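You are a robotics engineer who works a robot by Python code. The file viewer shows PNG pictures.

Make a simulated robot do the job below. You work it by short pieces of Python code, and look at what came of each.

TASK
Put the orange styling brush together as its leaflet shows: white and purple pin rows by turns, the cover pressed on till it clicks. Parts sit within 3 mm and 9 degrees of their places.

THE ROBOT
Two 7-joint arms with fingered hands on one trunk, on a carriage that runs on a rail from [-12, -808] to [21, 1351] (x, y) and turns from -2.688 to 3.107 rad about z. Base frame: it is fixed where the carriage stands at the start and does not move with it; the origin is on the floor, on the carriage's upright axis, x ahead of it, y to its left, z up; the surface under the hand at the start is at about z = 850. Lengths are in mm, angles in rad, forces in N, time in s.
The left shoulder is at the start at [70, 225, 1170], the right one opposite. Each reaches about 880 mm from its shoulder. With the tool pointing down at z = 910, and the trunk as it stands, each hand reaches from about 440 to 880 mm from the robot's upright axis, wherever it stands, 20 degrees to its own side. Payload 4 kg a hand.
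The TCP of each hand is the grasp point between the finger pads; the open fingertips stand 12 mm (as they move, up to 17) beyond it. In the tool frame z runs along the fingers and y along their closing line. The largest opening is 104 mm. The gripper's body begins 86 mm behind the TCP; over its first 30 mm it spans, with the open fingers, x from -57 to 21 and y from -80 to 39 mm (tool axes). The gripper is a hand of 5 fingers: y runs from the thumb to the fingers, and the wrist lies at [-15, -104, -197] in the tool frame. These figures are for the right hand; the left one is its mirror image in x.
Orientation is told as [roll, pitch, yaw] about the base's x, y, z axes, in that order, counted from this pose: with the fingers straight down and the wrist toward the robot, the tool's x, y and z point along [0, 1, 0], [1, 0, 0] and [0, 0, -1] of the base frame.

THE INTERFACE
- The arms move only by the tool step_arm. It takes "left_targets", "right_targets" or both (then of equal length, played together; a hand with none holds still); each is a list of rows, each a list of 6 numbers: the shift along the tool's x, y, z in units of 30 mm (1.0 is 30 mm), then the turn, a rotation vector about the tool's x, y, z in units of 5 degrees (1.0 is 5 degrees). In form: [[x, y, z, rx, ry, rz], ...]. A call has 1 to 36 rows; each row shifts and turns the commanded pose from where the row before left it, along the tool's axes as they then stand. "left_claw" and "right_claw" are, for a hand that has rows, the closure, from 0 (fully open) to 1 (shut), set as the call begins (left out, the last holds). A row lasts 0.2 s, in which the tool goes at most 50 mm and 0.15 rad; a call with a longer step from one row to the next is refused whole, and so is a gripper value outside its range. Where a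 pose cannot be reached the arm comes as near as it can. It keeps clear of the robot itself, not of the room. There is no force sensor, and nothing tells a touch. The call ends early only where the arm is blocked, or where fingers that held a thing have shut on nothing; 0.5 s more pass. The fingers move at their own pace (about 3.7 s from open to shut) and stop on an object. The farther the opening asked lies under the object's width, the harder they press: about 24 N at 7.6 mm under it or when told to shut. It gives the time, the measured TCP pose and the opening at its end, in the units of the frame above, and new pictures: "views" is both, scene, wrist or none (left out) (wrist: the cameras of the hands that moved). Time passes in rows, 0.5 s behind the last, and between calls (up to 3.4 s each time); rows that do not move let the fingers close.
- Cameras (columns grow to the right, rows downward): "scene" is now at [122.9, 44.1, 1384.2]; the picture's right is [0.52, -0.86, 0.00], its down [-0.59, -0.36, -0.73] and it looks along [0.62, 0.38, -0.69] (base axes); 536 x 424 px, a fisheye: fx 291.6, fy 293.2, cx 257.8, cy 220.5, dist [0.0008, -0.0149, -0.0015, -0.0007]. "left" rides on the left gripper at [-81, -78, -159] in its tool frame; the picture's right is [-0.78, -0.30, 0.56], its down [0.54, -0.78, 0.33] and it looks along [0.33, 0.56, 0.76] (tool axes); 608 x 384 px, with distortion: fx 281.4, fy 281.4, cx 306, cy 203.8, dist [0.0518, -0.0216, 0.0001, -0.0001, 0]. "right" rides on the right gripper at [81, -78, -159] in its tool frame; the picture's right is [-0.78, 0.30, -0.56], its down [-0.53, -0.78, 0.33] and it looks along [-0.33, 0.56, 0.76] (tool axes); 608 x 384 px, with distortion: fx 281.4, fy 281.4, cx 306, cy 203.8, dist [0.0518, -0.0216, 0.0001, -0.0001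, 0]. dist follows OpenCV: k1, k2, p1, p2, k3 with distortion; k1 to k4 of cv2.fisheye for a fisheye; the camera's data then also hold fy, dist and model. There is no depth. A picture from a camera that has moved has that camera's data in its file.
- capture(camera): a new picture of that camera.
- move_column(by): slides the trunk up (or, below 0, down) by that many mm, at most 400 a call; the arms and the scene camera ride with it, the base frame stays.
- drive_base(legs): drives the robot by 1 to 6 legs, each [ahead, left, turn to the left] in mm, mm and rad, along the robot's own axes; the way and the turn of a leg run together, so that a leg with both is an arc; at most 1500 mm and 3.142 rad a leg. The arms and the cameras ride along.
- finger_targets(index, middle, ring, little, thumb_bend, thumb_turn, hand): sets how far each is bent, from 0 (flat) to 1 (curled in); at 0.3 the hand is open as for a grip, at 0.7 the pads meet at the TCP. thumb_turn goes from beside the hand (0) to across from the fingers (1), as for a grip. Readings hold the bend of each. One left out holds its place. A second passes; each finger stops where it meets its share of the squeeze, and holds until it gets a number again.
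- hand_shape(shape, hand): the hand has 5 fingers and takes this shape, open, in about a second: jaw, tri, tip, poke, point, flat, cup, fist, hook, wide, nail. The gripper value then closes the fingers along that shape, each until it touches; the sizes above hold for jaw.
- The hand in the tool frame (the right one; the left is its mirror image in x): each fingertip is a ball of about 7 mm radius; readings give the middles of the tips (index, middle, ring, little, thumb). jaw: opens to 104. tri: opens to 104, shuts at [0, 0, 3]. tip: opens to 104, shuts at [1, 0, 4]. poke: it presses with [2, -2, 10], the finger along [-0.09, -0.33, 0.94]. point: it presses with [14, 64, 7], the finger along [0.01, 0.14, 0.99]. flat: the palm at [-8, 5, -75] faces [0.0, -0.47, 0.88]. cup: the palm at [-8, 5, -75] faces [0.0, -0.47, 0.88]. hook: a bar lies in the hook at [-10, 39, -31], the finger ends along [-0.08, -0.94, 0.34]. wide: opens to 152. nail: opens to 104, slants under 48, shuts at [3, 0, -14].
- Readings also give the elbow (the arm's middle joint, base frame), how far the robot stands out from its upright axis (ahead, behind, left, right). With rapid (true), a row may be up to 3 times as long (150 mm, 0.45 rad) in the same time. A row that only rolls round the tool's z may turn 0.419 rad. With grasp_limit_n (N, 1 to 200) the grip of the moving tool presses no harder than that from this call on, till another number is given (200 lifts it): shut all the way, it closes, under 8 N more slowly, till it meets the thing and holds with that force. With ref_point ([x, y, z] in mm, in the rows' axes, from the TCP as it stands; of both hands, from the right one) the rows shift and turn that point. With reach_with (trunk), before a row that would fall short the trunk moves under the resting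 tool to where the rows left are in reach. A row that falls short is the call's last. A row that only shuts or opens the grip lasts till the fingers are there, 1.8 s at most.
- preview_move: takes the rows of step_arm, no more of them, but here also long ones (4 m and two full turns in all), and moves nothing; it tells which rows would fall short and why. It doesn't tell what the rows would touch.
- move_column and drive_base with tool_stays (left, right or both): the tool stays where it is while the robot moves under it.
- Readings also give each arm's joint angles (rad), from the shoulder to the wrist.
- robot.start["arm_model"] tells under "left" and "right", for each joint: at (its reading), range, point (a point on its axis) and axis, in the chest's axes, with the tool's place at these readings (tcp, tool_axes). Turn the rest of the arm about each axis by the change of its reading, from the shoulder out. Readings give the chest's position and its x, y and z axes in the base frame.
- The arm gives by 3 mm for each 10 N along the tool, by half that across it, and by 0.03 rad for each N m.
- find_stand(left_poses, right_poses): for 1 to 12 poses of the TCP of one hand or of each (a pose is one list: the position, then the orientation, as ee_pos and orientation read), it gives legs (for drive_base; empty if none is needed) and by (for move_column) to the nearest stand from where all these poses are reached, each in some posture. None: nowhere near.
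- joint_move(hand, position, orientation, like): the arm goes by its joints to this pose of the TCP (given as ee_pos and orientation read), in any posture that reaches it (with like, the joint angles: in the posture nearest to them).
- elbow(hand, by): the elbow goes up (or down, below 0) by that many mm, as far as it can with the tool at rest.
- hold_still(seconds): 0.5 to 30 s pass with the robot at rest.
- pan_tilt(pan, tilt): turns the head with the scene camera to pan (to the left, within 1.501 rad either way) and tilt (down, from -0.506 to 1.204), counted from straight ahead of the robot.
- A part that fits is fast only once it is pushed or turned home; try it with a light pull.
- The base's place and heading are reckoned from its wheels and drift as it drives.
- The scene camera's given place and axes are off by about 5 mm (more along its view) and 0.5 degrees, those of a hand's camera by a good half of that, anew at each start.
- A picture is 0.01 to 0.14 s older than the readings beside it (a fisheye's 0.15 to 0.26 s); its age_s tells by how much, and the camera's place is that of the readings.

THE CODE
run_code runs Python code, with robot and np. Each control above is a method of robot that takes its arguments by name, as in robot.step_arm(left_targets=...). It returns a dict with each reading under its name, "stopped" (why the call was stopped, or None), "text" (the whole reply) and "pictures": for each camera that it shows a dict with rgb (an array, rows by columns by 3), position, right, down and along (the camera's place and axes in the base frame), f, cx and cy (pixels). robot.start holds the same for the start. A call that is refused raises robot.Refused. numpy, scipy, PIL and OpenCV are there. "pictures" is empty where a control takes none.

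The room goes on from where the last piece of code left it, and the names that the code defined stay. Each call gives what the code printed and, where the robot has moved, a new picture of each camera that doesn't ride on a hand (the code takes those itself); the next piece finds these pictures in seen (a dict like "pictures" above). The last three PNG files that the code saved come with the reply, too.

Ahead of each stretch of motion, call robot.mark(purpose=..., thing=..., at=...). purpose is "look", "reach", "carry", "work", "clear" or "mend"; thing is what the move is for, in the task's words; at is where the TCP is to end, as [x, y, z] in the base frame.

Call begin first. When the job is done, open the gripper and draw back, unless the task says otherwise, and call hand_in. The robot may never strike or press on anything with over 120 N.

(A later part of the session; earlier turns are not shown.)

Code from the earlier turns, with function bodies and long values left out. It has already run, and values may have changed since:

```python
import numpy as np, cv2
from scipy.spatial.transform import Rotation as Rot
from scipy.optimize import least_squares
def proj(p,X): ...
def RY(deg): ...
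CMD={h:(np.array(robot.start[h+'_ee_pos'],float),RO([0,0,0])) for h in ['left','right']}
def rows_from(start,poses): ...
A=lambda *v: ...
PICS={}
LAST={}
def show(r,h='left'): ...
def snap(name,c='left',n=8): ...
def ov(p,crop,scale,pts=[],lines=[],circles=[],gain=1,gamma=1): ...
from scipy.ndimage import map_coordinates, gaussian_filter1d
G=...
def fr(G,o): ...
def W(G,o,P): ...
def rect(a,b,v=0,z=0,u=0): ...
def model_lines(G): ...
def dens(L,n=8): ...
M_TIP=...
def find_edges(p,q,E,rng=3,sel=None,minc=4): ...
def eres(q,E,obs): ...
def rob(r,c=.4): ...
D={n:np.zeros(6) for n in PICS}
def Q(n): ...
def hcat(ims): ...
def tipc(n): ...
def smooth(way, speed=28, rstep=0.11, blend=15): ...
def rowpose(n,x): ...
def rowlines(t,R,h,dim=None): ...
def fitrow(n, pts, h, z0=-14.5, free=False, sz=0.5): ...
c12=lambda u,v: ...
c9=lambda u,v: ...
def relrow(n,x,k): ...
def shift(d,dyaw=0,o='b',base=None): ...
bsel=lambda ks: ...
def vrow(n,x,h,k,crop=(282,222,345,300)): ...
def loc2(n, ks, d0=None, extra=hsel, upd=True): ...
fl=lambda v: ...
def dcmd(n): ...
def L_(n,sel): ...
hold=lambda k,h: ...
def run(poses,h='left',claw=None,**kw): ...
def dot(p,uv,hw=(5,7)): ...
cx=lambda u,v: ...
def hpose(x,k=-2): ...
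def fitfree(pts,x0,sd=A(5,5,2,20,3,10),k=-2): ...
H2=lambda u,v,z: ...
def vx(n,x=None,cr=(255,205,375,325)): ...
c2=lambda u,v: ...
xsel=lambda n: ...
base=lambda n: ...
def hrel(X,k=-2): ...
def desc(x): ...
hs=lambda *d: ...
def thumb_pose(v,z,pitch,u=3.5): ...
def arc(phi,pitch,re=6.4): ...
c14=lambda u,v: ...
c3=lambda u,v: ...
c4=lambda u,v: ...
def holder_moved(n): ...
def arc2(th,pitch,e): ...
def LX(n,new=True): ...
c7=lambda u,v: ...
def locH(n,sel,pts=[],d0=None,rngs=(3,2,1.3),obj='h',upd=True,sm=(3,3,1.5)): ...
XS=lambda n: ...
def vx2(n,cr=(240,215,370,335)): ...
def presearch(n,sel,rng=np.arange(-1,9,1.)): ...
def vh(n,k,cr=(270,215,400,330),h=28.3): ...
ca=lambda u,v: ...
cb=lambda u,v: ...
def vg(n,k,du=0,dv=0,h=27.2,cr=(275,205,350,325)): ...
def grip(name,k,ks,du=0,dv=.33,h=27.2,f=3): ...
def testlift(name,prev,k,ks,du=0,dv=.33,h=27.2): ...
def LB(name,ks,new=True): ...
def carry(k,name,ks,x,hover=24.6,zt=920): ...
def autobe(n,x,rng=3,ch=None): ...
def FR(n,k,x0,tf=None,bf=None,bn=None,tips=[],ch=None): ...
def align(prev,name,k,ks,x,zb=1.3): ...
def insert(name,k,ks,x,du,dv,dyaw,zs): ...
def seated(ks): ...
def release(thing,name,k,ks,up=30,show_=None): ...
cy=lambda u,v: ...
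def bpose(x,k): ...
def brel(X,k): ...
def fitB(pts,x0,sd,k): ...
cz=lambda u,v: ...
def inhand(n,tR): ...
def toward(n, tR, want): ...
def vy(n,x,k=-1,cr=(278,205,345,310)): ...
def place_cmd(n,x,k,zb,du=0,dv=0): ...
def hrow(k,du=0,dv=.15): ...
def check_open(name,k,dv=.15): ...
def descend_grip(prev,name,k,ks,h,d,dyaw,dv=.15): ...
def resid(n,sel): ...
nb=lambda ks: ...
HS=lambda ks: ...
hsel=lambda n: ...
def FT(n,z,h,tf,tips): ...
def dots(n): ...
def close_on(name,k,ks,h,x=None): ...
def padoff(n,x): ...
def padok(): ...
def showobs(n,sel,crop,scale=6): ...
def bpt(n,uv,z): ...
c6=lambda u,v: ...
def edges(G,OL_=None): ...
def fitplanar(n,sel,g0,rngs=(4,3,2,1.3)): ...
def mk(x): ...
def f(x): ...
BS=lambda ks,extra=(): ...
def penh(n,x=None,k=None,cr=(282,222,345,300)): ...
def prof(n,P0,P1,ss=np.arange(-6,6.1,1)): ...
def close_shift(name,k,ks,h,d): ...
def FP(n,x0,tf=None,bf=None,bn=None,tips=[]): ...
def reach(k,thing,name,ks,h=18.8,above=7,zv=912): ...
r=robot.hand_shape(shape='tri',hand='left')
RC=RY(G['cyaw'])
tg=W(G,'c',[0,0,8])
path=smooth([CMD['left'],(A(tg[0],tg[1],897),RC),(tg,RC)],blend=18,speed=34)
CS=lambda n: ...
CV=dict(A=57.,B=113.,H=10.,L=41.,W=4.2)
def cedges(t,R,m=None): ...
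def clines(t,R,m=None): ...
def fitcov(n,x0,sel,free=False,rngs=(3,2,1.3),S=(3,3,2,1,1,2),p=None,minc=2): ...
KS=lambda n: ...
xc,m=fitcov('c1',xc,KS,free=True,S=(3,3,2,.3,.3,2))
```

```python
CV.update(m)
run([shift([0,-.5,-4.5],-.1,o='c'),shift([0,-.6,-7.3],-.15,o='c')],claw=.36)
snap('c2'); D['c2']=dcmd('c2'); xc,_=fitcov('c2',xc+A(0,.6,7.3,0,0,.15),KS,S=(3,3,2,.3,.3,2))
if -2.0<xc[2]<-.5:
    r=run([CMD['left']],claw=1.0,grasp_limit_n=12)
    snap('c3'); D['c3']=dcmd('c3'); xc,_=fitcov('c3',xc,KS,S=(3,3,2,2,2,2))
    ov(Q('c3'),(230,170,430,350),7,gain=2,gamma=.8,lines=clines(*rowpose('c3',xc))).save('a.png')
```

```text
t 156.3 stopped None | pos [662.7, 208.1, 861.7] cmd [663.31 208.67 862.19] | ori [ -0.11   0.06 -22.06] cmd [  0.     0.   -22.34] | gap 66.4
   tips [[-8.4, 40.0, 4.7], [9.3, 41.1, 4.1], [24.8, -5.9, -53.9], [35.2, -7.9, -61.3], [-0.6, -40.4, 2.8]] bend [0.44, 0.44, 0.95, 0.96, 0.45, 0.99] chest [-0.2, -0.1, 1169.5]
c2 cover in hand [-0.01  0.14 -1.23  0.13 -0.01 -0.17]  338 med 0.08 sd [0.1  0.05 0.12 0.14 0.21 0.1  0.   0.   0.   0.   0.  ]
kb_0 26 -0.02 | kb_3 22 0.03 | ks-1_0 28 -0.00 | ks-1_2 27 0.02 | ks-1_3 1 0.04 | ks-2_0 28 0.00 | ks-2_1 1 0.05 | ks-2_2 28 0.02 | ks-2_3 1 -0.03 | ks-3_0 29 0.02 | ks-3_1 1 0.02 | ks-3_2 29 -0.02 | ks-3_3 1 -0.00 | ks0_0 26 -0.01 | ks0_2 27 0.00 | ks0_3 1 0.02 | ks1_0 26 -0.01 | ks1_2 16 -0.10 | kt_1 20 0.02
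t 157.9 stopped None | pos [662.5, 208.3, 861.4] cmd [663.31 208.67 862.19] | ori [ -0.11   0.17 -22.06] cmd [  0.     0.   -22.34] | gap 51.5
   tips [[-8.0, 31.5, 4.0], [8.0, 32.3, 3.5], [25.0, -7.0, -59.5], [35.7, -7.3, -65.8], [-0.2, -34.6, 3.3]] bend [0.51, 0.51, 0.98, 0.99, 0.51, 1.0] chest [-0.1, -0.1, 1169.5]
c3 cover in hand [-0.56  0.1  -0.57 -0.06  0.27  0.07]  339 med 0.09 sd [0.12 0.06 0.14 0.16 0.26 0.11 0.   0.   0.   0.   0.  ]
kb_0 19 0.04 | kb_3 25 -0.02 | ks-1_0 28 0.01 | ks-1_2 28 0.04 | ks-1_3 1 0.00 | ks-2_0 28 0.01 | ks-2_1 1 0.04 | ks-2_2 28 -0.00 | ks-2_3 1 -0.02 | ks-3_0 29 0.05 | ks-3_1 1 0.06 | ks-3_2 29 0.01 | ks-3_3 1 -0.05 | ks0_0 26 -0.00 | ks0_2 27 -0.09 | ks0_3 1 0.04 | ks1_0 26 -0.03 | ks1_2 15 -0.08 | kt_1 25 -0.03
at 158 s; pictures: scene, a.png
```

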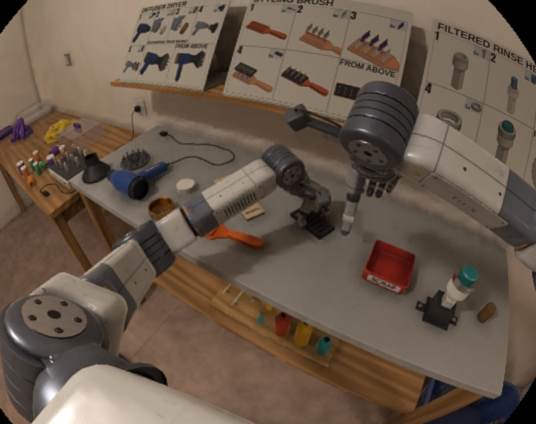

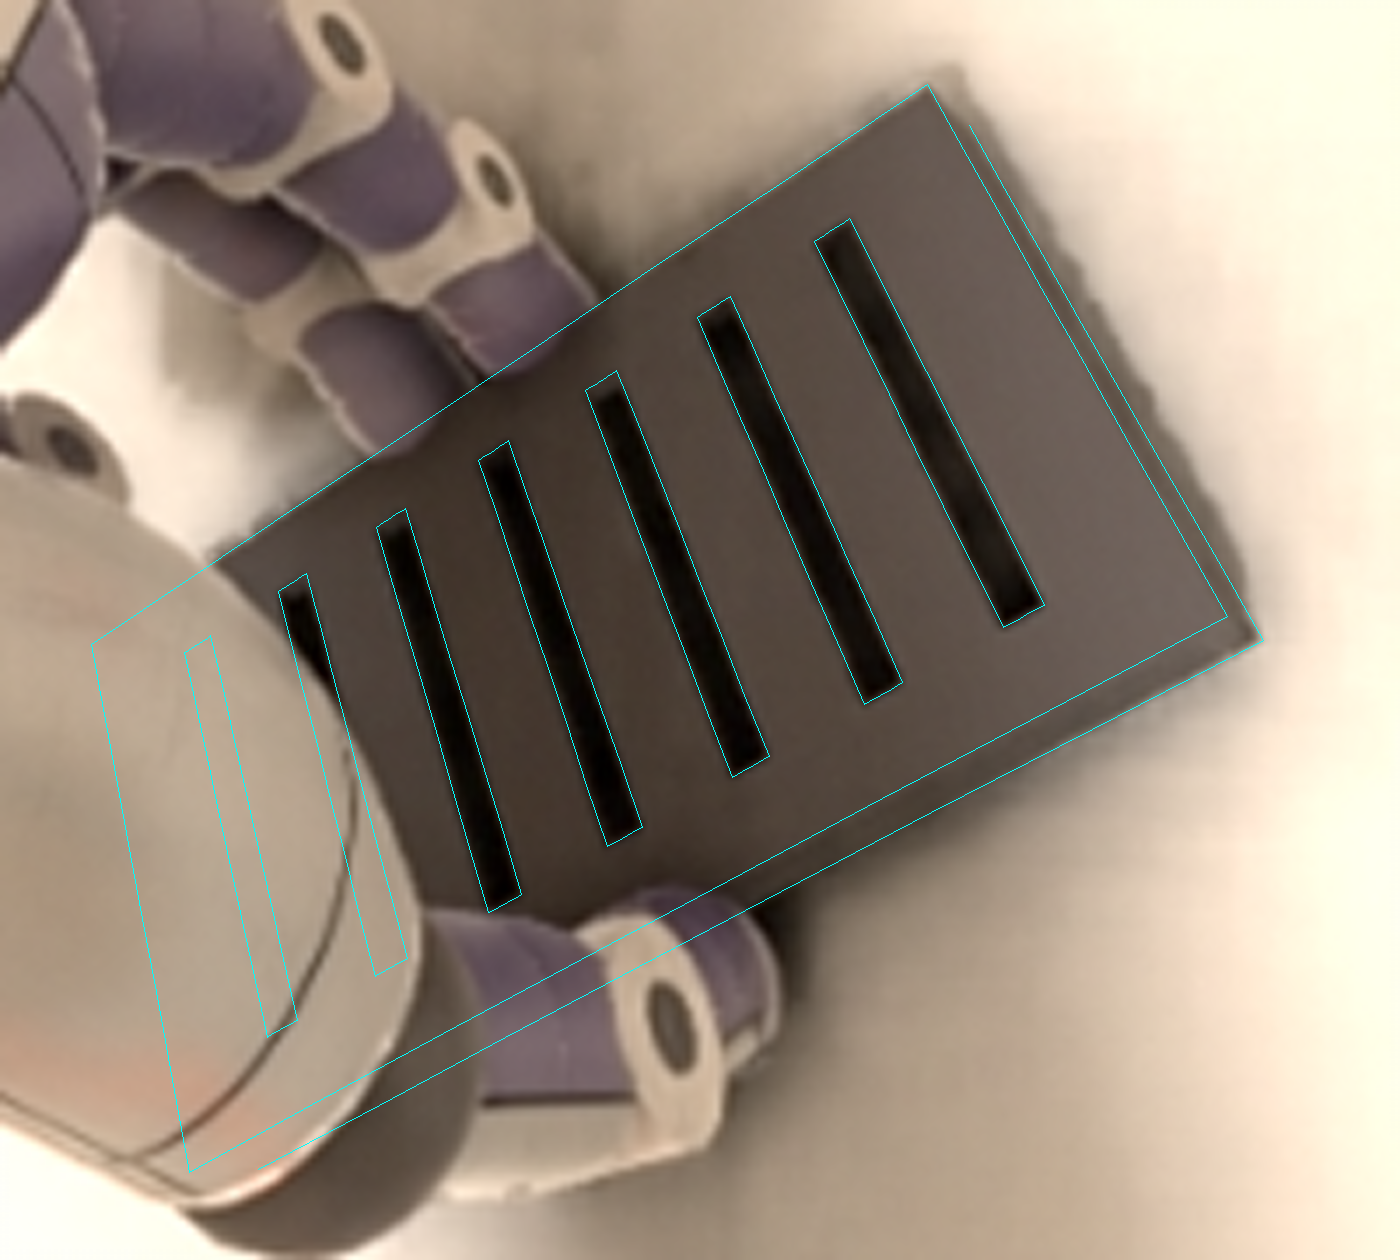

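```python
RB=RY(G['byaw']-.1); tg=W(G,'b',[-xc[0],-xc[1],36-xc[2]])-A(.9,.2,.1)
robot.mark(purpose='carry',thing='cover',at=fl(W(G,'b',[0,0,4])))
run([shift([0,0,2]),shift([0,0,7])])
snap('c4'); D['c4']=dcmd('c4'); xc2,_=fitcov('c4',xc,KS,S=(3,3,2,2,2,2))
if np.abs(xc2-xc).max()<2:
    xc=xc2; p0,R_=CMD['left']
    run(smooth([CMD['left'],(A(p0[0],p0[1],893),R_),(A(tg[0]+55,tg[1]-85,918),RB),(A(tg[0],tg[1],920),RB),(tg,RB)],blend=14,speed=30))
    snap('k1'); D['k1']=dcmd('k1')
    ov(Q('k1'),(0,0,608,384),2.5,gain=1.2).save('a.png')
    ov(Q('k1'),(230,170,430,384),6,gain=2,gamma=.8,lines=clines(*rowpose('k1',xc))).save('b.png')
```

```text
t 158.7 stopped None | pos [661.7, 209.6, 868.5] cmd [663.31 208.67 869.19] | ori [ -0.11   0.17 -22.06] cmd [  0.     0.   -22.34] | gap 51.0
   tips [[-8.0, 31.5, 4.0], [8.0, 32.3, 3.5], [24.8, -6.3, -64.4], [36.4, -6.8, -69.9], [-0.2, -34.6, 3.3]] bend [0.51, 0.51, 1.0, 1.0, 0.51, 1.0] chest [-0.1, -0.1, 1169.5]
c4 cover in hand [-0.74  0.14 -0.58  0.53 -0.04  0.09]  291 med 0.1 sd [0.15 0.09 0.18 0.23 0.31 0.12 0.   0.   0.   0.   0.  ]
kb_0 6 -0.01 | kb_3 18 -0.01 | ks-1_0 28 0.01 | ks-1_2 28 0.17 | ks-1_3 1 -0.10 | ks-2_0 28 0.09 | ks-2_1 1 0.14 | ks-2_2 28 0.09 | ks-2_3 1 0.08 | ks-3_0 29 0.16 | ks-3_1 1 -0.15 | ks-3_2 29 0.13 | ks-3_3 1 -0.04 | ks0_0 26 -0.14 | ks0_2 27 -0.03 | ks0_3 1 -0.28 | ks1_0 2 0.33 | ks1_2 12 -0.37 | kt_1 24 -0.02
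t 162.6 stopped None | pos [502.3, 459.1, 901.5] cmd [503.89 457.98 900.23] | ori [0.23 0.34 6.07] cmd [0.   0.   6.11] | gap 50.8
   tips [[-8.9, 31.4, 4.3], [8.8, 32.1, 4.1], [24.8, -3.6, -65.0], [36.9, -5.1, -70.1], [-1.0, -35.5, 3.7]] bend [0.51, 0.51, 1.0, 1.0, 0.52, 0.99] chest [-0.2, -0.0, 1169.3]
at 163 s; pictures: scene, a.png, b.png
```

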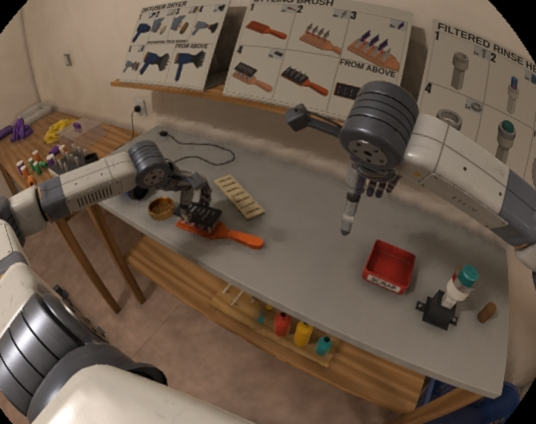

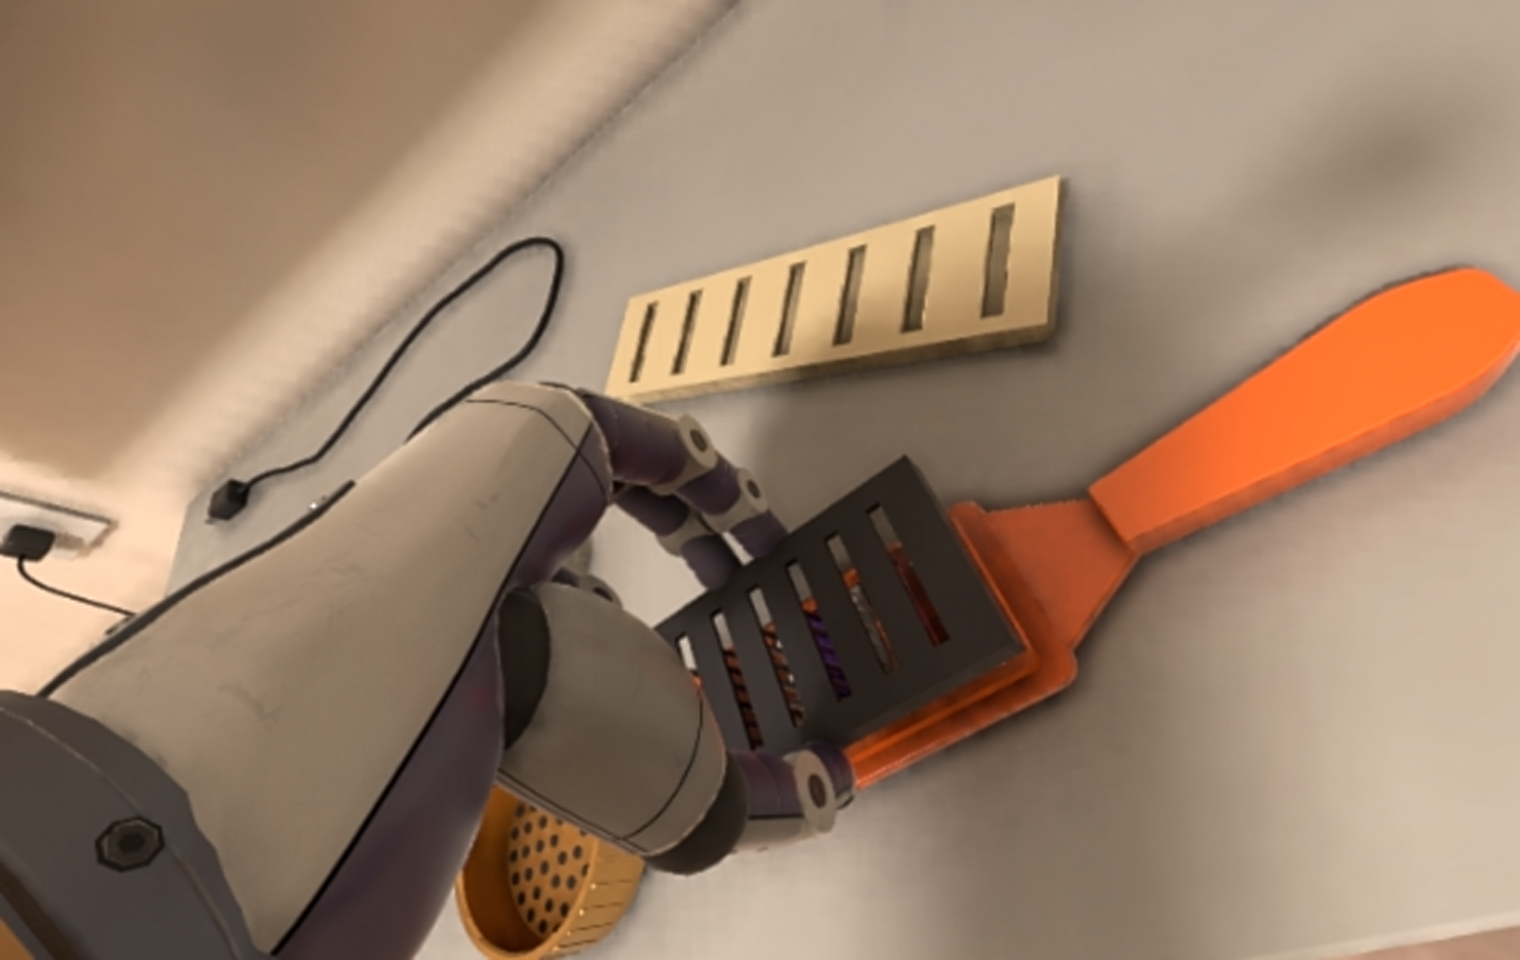

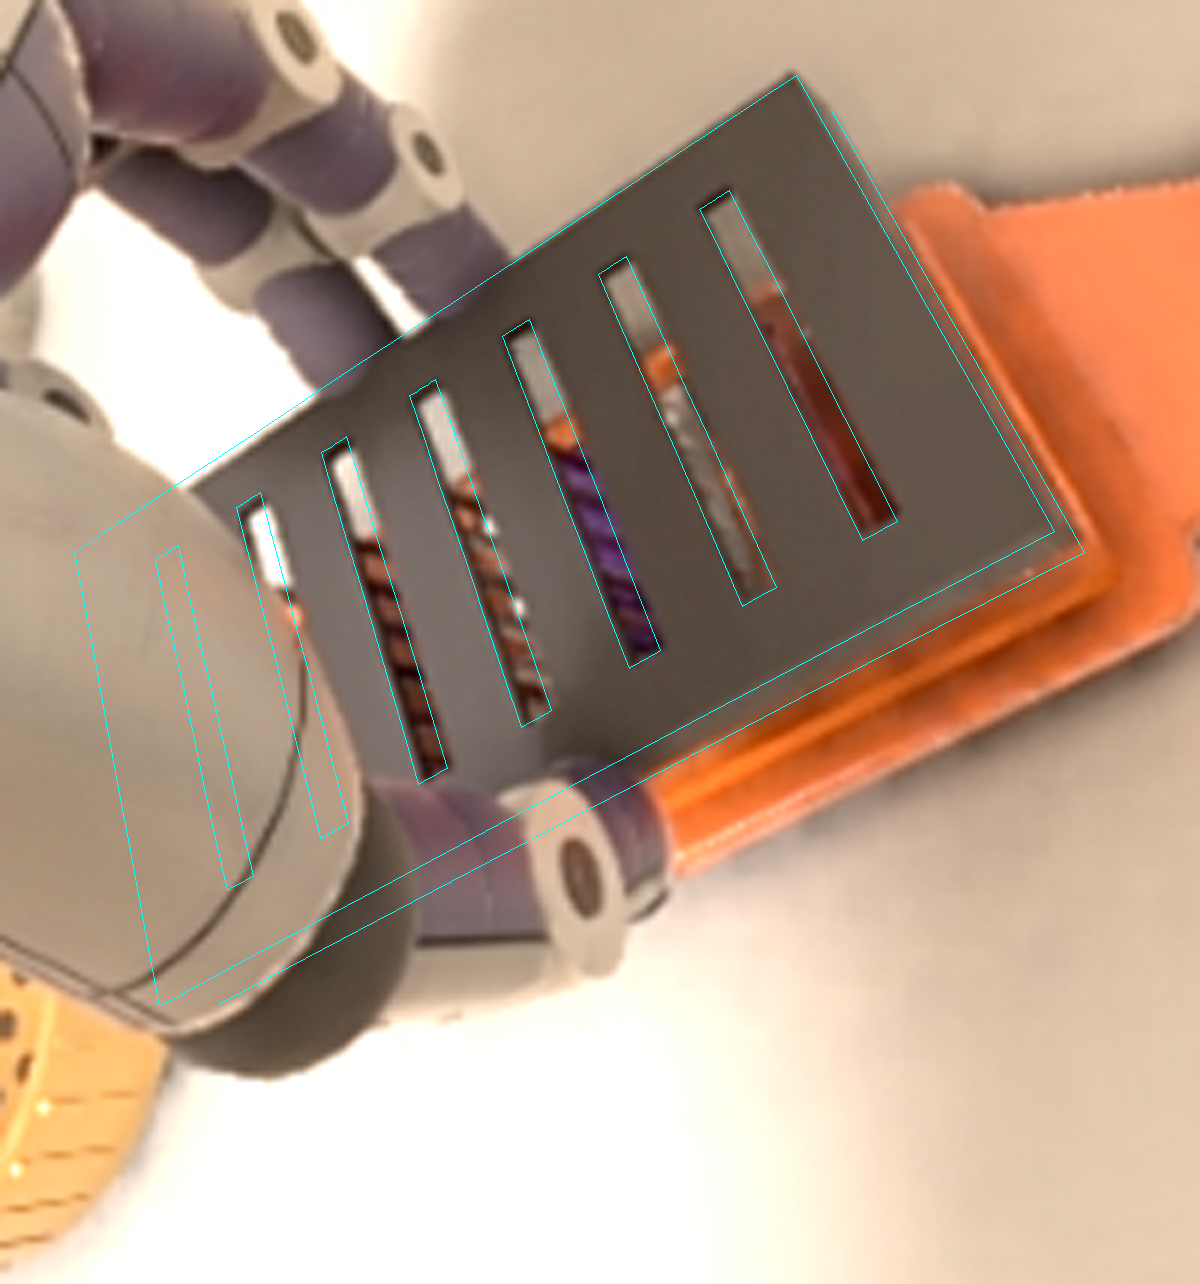

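```python
G7=dict(G); GP2={}
for n in ('r5','b5c','r6','b6','b6d','r7'):
    LB(n,[],new=False); LB(n,[],new=False); GP2[n]=dict(G)
G.update(GP2['r6'])
ov(Q('r6'),(380,90,608,290),6,gain=1.1).save('a.png'); G.update(G7)
```

```text
r5 541 med 0.09 b moved [ 0.37 -0.16  0.  ] -0.07 tcp-cmd [-0.25 -0.52  0.3 ]
r5 541 med 0.09 b moved [ 0.1  -0.01  0.  ] -0.02 tcp-cmd [-0.13 -0.53  0.31]
b5c 567 med 0.09 b moved [0.4 0.  0. ] -0.11 tcp-cmd [ 0.54 -0.69 -0.47]
b5c 567 med 0.1 b moved [0.07 0.03 0.  ] -0.03 tcp-cmd [ 0.62 -0.65 -0.44]
r6 470 med 0.1 b moved [-0.2  -0.22  0.  ] 0.14 tcp-cmd [ 0.53 -0.49 -0.02]
r6 470 med 0.11 b moved [-0.07 -0.08  0.  ] 0.04 tcp-cmd [ 0.47 -0.57 -0.01]
b6 482 med 0.1 b moved [0.09 0.13 0.  ] 0.01 tcp-cmd [-0.12 -0.89 -0.23]
b6 482 med 0.1 b moved [0.03 0.03 0.  ] -0.01 tcp-cmd [-0.1  -0.86 -0.22]
b6d 501 med 0.1 b moved [-0.08 -0.05  0.  ] 0.03 tcp-cmd [ 0.73 -0.22  0.13]
b6d 501 med 0.1 b moved [-0.02 -0.01  0.  ] 0.01 tcp-cmd [ 0.7  -0.24  0.13]
r7 396 med 0.1 b moved [-0.5   0.27  0.  ] -0.01 tcp-cmd [1.08 0.56 0.02]
r7 398 med 0.1 b moved [-0.14  0.05  0.  ] 0.01 tcp-cmd [0.92 0.59 0.09]
at 163 s; pictures: a.png
```

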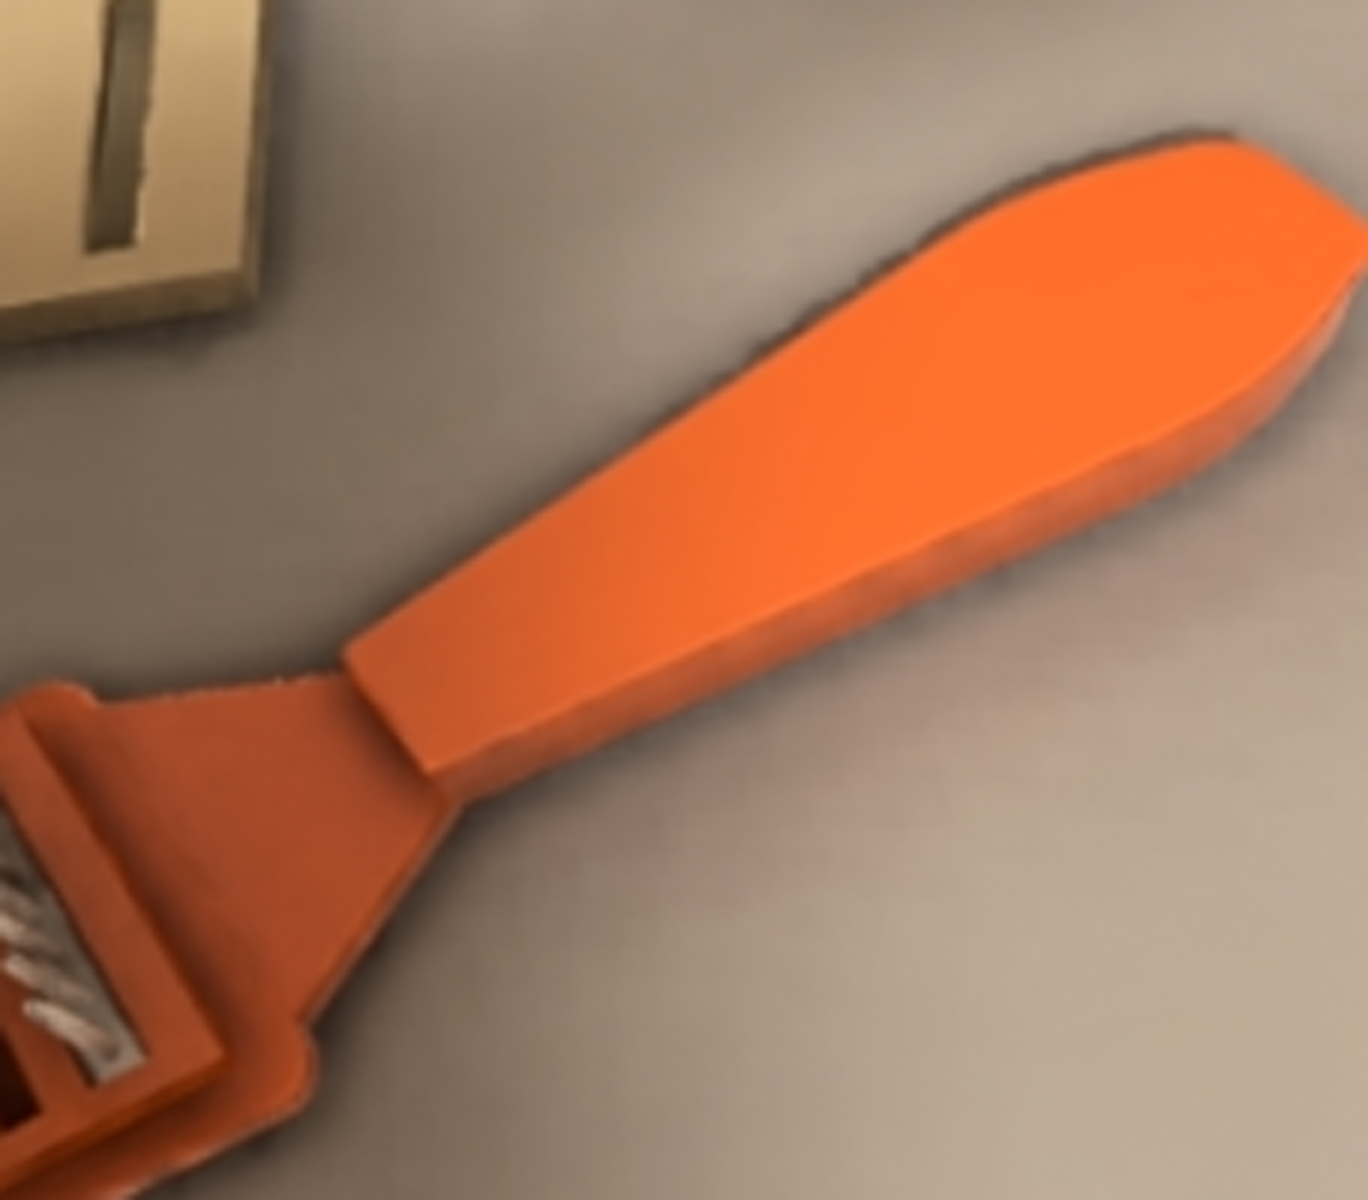

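```python
G.update(GP2['r6']); d6=lambda u,v:A(u/6+380-.5,v/6+90-.5)
OV={'st':[bpt('r6',d6(349,664),1.4),bpt('r6',d6(424,768),1.4),'r',1],'he':[bpt('r6',d6(1262,150),1.4),bpt('r6',d6(1355,216),1.4),'o',-1]}
G.update(G7)
_e5=edges
def edges(G,OV_=None):
    E=_e5(G)
    for nm,(a,b,ch,sg) in (OV_ or OV).items(): E['O'+nm]=(W(G,'b',a),W(G,'b',b),W(G,'b',(a+b)/2-A(0,5*sg,0)),ch,-1)
    return E
OB={n:find_edges(PICS[n],Q(n),edges(GP2[n]),3,lambda s:s in('Ost','Ohe')) for n in GP2}; QQ={n:Q(n) for n in GP2}
mk=lambda x:{nm:[OV[nm][0]+A(0,x[3*i],x[3*i+2]),OV[nm][1]+A(0,x[3*i+1],x[3*i+2])]+OV[nm][2:] for i,nm in enumerate(OV)}
so=least_squares(lambda x:np.concatenate([x/2]+[eres(QQ[n],edges(GP2[n],mk(x)),OB[n]) for n in GP2]),np.zeros(6),loss='cauchy',f_scale=.4); OV=mk(so.x); print(OV)
for n in GP2:
    r=eres(QQ[n],edges(GP2[n]),OB[n]); print(n,[(nm,len(rr),float(np.median(rr).round(2))) for nm in sorted(set(o[0] for o in OB[n])) for rr in [[x for x,o in zip(r,OB[n]) if o[0]==nm]]])
# cover edges when it is lifted: light shows through the slots
CV['T']=2.
_ce=cedges
def cedges(t,R,m=None):
    m=dict(CV,**(m or {})); E=_ce(t,R,m)
    for k in range(-3,4):
        a,b,c,_,_=E['ks%d_0'%k]; E['kl%d_0'%k]=(a+(b-a)*.74,b,c+(b-a)*.37,'g',-1)
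        a,b,c,_,_=E['ks%d_0'%k]; E['ko%d_0'%k]=(a,a+(b-a)*.66,c-(b-a)*.17,'o',-1)
    for n in ('kb_0','kb_3'): E['o'+n]=E[n][:3]+('o',1)
    return E
def cmask(n,x,grow=2):
    t,R=rowpose(n,x); P=np.r_[rect(CV['A'],CV['B']),rect(CV['A'],CV['B'],z=-CV['H'])]; uv=proj(Q(n),t+P@R.T)
    m=np.zeros((384,608),np.uint8); cv2.fillConvexPoly(m,cv2.convexHull(np.round(uv).astype(np.int32)),1)
    return cv2.dilate(m,np.ones((2*grow+1,)*2,np.uint8)).astype(bool)
M_TRI=M_TIP.copy(); mm_=np.zeros((384,608),np.uint8); cv2.fillPoly(mm_,[np.array([(235,150),(290,160),(316,212),(285,240),(240,215)],np.int32)],1); M_TRI|=mm_.astype(bool)
BC=lambda n:(BS([])(n) and n[:2]!='bb' and n!='Opf')
def LC(n,x,new=True):
    if new: snap(n)
    D[n]=dcmd(n); PICS[n]['mask']=M_TRI|cmask(n,x); locH(n,BC,obj='b',sm=(.7,.7,.4),rngs=(3,2,1.3))
def crel(n,x):
    t,R=rowpose(n,x); to,Ro=fr(G,'b'); c=Ro.T@(t-to); e=Rot.from_matrix(Ro.T@R).as_euler('xyz',degrees=True); print('cover top rel brush',c,'angles',e); return c,e
LC('k1',xc,False); showobs('k1',BC,(300,90,608,330),5).save('a.png')
pk=dict(PICS['k1'],mask=M_TRI)
xk,_=fitcov('k1',xc,lambda n:n[:2]=='kl' or n in('kt_1','kb_0','kb_3'),p=pk,S=(.5,.5,.3,1,.5,.5),rngs=(2,1.3))
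crel('k1',xc); crel('k1',xk)
ov(Q('k1'),(290,175,420,305),9,gain=2,gamma=.8,lines=clines(*rowpose('k1',xk))).save('b.png')
```

```text
{'st': [array([  6.92, -87.84,   5.17]), array([ -7.97, -87.72,   5.17]), 'r', 1], 'he': [array([   5.23, -180.22,    1.63]), array([  -4.92, -180.25,    1.63]), 'o', -1]}
r5 [('Ost', 9, 0.15)]
b5c [('Ost', 10, 0.03)]
r6 [('Ohe', 7, -0.01), ('Ost', 9, -0.42)]
b6 [('Ohe', 3, -0.02), ('Ost', 9, 0.18)]
b6d [('Ost', 10, -0.6)]
r7 [('Ohe', 6, 0.02), ('Ost', 8, 0.98)]
k1 404 med 0.1 b moved [-0.23 -0.32  0.  ] 0.13 tcp-cmd [0.2  0.57 0.18]
Hs-2_1 2 0.0 | Hs-2_2 19 0.1 | Hs-3_1 3 0.0 | Hs-3_2 20 0.35 | Hs0_1 1 0.2 | Hs0_2 17 0.3 | Ohe 4 0.1 | Ohf 57 0.0 | Ohn 57 0.0 | Onf 15 0.1 | Onn 18 -0.1 | Opn 40 0.0 | Ost 9 0.1 | hs-1_0 18 0.1 | hs-1_3 2 -0.05 | hs-2_0 19 0.3 | hs-2_3 2 0.0 | hs-3_0 21 0.1 | hs-3_3 3 0.0 | hs0_0 17 0.1 | hs0_3 1 0.2 | hs1_0 16 0.05 | hs1_3 1 0.3 | hs2_0 13 0.5 | hs2_3 1 0.1 | hs3_0 15 0.7 | hs3_3 1 0.0 | ht_2 16 0.3 | k1 cover in hand [-0.64 -0.38 -0.84  0.51  0.35  1.14]  97 med 0.1 sd [0.11 0.06 0.22 0.31 0.37 0.13 0.   0.   0.   0.   0.  ]
kb_0 38 0.00 | kb_3 11 0.06 | kl-1_0 5 0.09 | kl-2_0 5 -0.01 | kl-3_0 5 0.08 | kl0_0 4 -0.05 | kl1_0 5 -0.10 | kt_1 24 0.03
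cover top rel brush [-0.6   0.8  36.07] angles [ 0.61  0.13 -0.14]
cover top rel brush [-0.51  0.28 35.81] angles [0.59 0.51 0.9 ]
at 163 s; pictures: a.png, b.png
```

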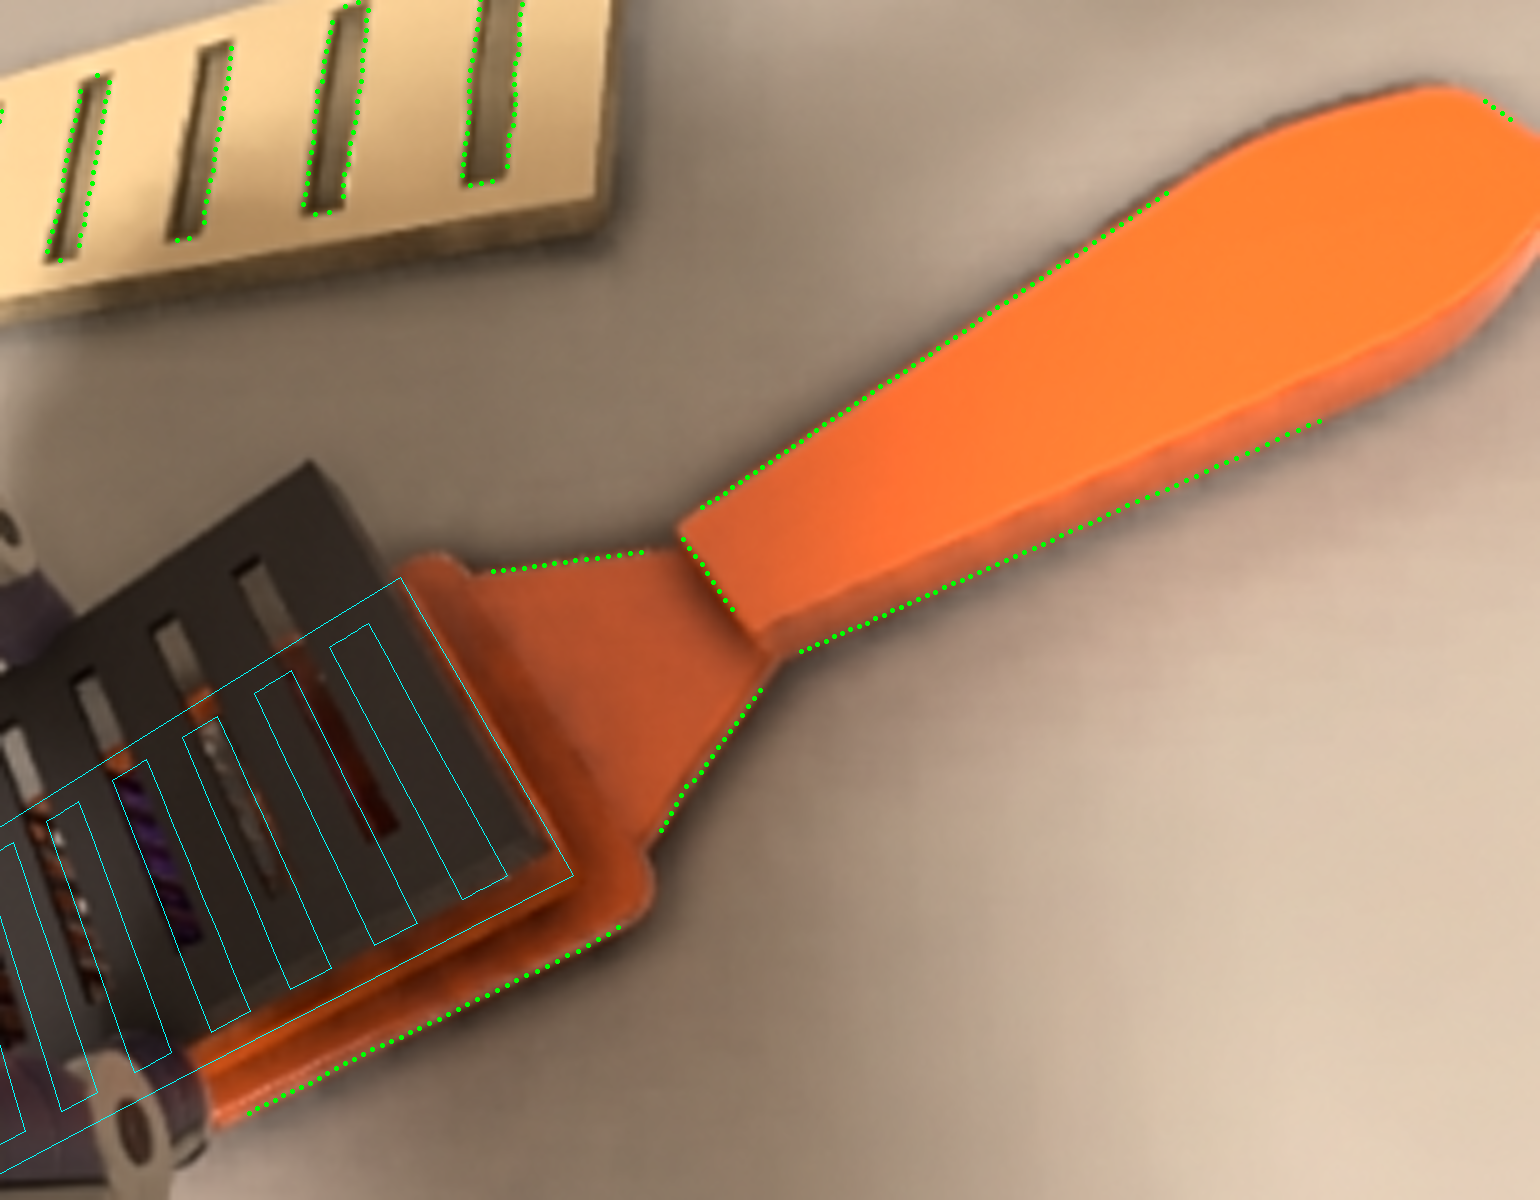

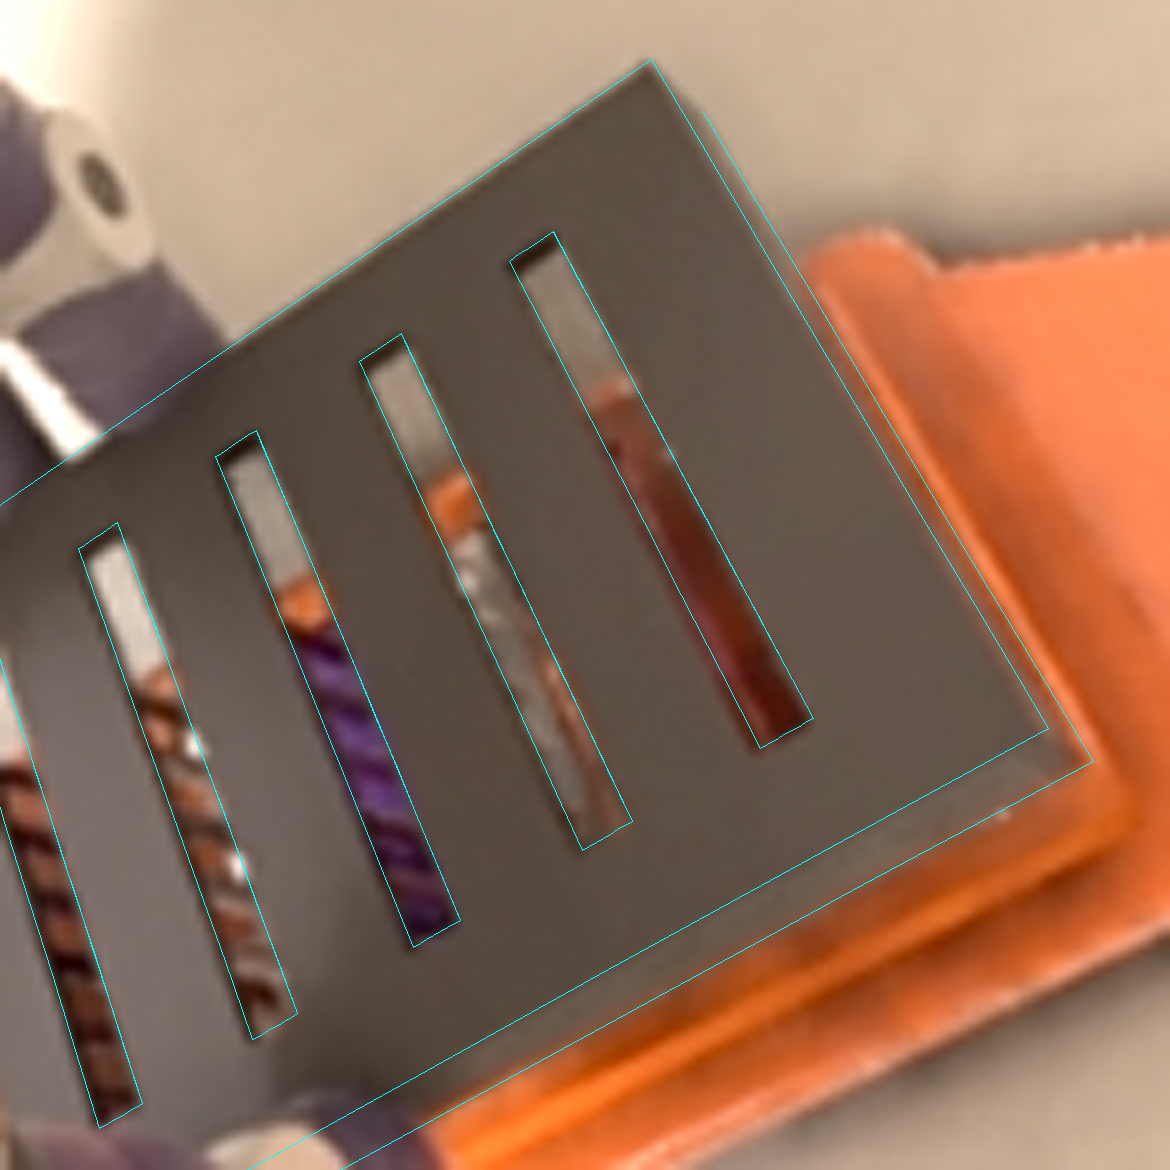

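```python
def find_any(p,q,E,rng,sel,mask,minc=3):
    out=[]; im=np.asarray(p['rgb'],float)
    for n,(a,b,c,ch,pol) in E.items():
        if not sel(n): continue
        o=(a+b)/2-c; Lp=np.linalg.norm(np.diff(proj(q,[a,b]),axis=0)); N=max(2,int((Lp-3)/2)); ts=(np.arange(N)+.5)/N*(Lp-3)/Lp+1.5/Lp
        for t in ts:
            X=a+(b-a)*t; u,u2,u3=proj(q,[X,X+(b-a)*.01,X+o*.01]); d=(u2-u)/np.linalg.norm(u2-u); nn=A(-d[1],d[0])
            if nn@(u3-u)<0: nn=-nn
            if mask[int(u[1]),int(u[0])]: continue
            ss=np.arange(-rng-2,rng+2.01,.1); g2=0
            for k in range(3):
                pr=np.mean([map_coordinates(im[...,k],[u[1]+ss*nn[1]+w*d[1],u[0]+ss*nn[0]+w*d[0]],order=1) for w in(-.7,0,.7)],0); g2=g2+(gaussian_filter1d(pr,6,order=1)*10)**2
            gr=np.sqrt(g2)[20:-20]; i=gr.argmax()
            if i in(0,len(gr)-1) or gr[i]<minc: continue
            out.append((n,t,u+ss[20+i]*nn,nn,gr[i]))
    return out
KA=lambda n:(n[:2]=='ks' and n[2] not in '23' and n[-1] in '03') or n in('kt_1','kb_0','kb_3')
def fitcov2(n,x0,sel=KA,S=(.7,.7,.3,1,.5,1),rngs=(2,1.3)):
    q=Q(n); x=x0.copy(); EE=lambda x:cedges(*rowpose(n,x))
    for rng in rngs:
        ob=find_any(PICS[n],q,EE(x),rng,sel,M_TRI)
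        so=least_squares(lambda y:np.r_[(y-x0)/S,rob(eres(q,EE(y),ob),max(.4,rng/3))/.4],x); x=so.x
    r=eres(q,EE(x),ob); print(n,'cover in hand',x,len(ob),'med',np.median(abs(r)).round(2),'sd',np.sqrt(np.diag(np.linalg.inv(so.jac.T@so.jac))))
    print(' | '.join('%s %d %.2f'%(nm,len(rr),np.median(rr)) for nm in sorted(set(o[0] for o in ob)) for rr in [[a for a,o in zip(r,ob) if o[0]==nm]])); return x
fitcov2('c3',xc); fitcov2('c4',xc)
xk=fitcov2('k1',xc)
BC=lambda n:(BS([])(n) and n not in('Opf','Ost','bb_3'))
LC('k1',xk,False); crel('k1',xk)
PICS['k1']['mask']=M_TRI|cmask('k1',xk,0); ob=find_edges(PICS['k1'],Q('k1'),edges(G),1.5,lambda n:n[:2]=='bb'); print([(o[0],round(float(a),1)) for o,a in zip(ob,eres(Q('k1'),edges(G),ob))])
```

```text
c3 cover in hand [-0.59  0.11 -0.62 -0.15  0.23  0.09] 215 med 0.06 sd [0.11 0.05 0.13 0.17 0.24 0.11]
kb_0 23 0.05 | kb_3 25 -0.02 | ks-1_0 28 0.00 | ks-1_3 2 0.03 | ks-2_0 28 -0.00 | ks-2_3 2 0.02 | ks-3_0 29 0.00 | ks-3_3 2 0.01 | ks0_0 26 -0.00 | ks0_3 2 0.09 | ks1_0 26 -0.01 | kt_1 22 0.00
c4 cover in hand [-0.66  0.2  -0.96 -0.13 -0.06 -0.06] 218 med 0.09 sd [0.09 0.05 0.13 0.17 0.24 0.11]
kb_0 30 -0.02 | kb_3 23 -0.04 | ks-1_0 28 0.01 | ks-1_3 2 -0.03 | ks-2_0 28 0.00 | ks-2_3 2 0.08 | ks-3_0 29 -0.01 | ks-3_3 2 -0.02 | ks0_0 26 0.02 | ks0_3 2 -0.13 | ks1_0 25 -0.09 | kt_1 21 0.01
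k1 cover in hand [-0.74 -0.37 -0.65  0.12  0.43  0.85] 224 med 0.11 sd [0.08 0.05 0.13 0.18 0.24 0.11]
kb_0 39 -0.11 | kb_3 33 0.07 | ks-1_0 24 0.04 | ks-1_3 2 0.10 | ks-2_0 24 -0.07 | ks-2_3 1 -0.51 | ks-3_0 29 0.12 | ks-3_3 2 -0.32 | ks0_0 20 -0.05 | ks1_0 26 -0.00 | kt_1 24 0.00
k1 395 med 0.1 b moved [-0.05 -0.03  0.  ] 0.03 tcp-cmd [0.16 0.47 0.18]
cover top rel brush [-0.6   0.23 36.  ] angles [0.21 0.59 0.62]
[]
at 163 s; pictures: none, as the robot has not moved
```

```python
def cstep(name,d,e=(0,0,0),fr_=(.5,1),view=True):
    global xk
    p,R=CMD['left']; Rb=fr(G,'b')[1]; Rn=Rb@Rot.from_euler('xyz',e,degrees=True).as_matrix()@Rb.T@R
    run([(p+Rb@A(d[0],d[1],d[2]*f),Rn) for f in fr_])
    LC(name,xk); xk=fitcov2(name,xk,S=(.5,.5,.3,.7,.4,.7)); c,e=crel(name,xk)
    cr=(262,172,440,330); hcat([ov(Q(name),cr,8,gain=1.8,gamma=.8,lines=clines(*rowpose(name,xk))[:34])]).save('a.png'); return c,e
def clines(t,R,m=None): return dens([np.array(e[:2]) for n,e in _ce(t,R,m).items() if n not in('kb_1','kb_2')])
cstep('k2',(.5,-.1,-5.5),(-.1,-.4,-.6))
```

```text
t 163.3 stopped None | pos [503.1, 458.8, 896.0] cmd [504.4  457.94 894.73] | ori [-0.06 -0.4   5.61] cmd [-0.1  -0.4   5.51] | gap 50.8
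   tips [[-8.9, 31.4, 4.3], [8.8, 32.1, 4.1], [24.8, -3.6, -65.0], [36.9, -5.1, -70.1], [-1.0, -35.5, 3.7]] bend [0.51, 0.51, 1.0, 1.0, 0.52, 0.99] chest [-0.1, -0.1, 1169.3]
k2 397 med 0.1 b moved [-0.03  0.03  0.  ] -0.02 tcp-cmd [ 0.29 -0.03  0.5 ]
k2 cover in hand [-0.87 -0.25 -0.65 -0.    0.51  0.93] 207 med 0.12 sd [0.09 0.05 0.14 0.19 0.23 0.1 ]
kb_0 30 0.10 | kb_3 33 -0.07 | ks-1_0 19 0.16 | ks-1_3 2 0.00 | ks-2_0 28 -0.12 | ks-2_3 1 -0.06 | ks-3_0 23 0.04 | ks-3_3 1 -0.08 | ks0_0 22 -0.18 | ks1_0 25 -0.02 | kt_1 23 -0.01
cover top rel brush [-0.12 -0.27 30.82] angles [-0.11  0.03  0.14]
at 163 s; pictures: scene, a.png
```

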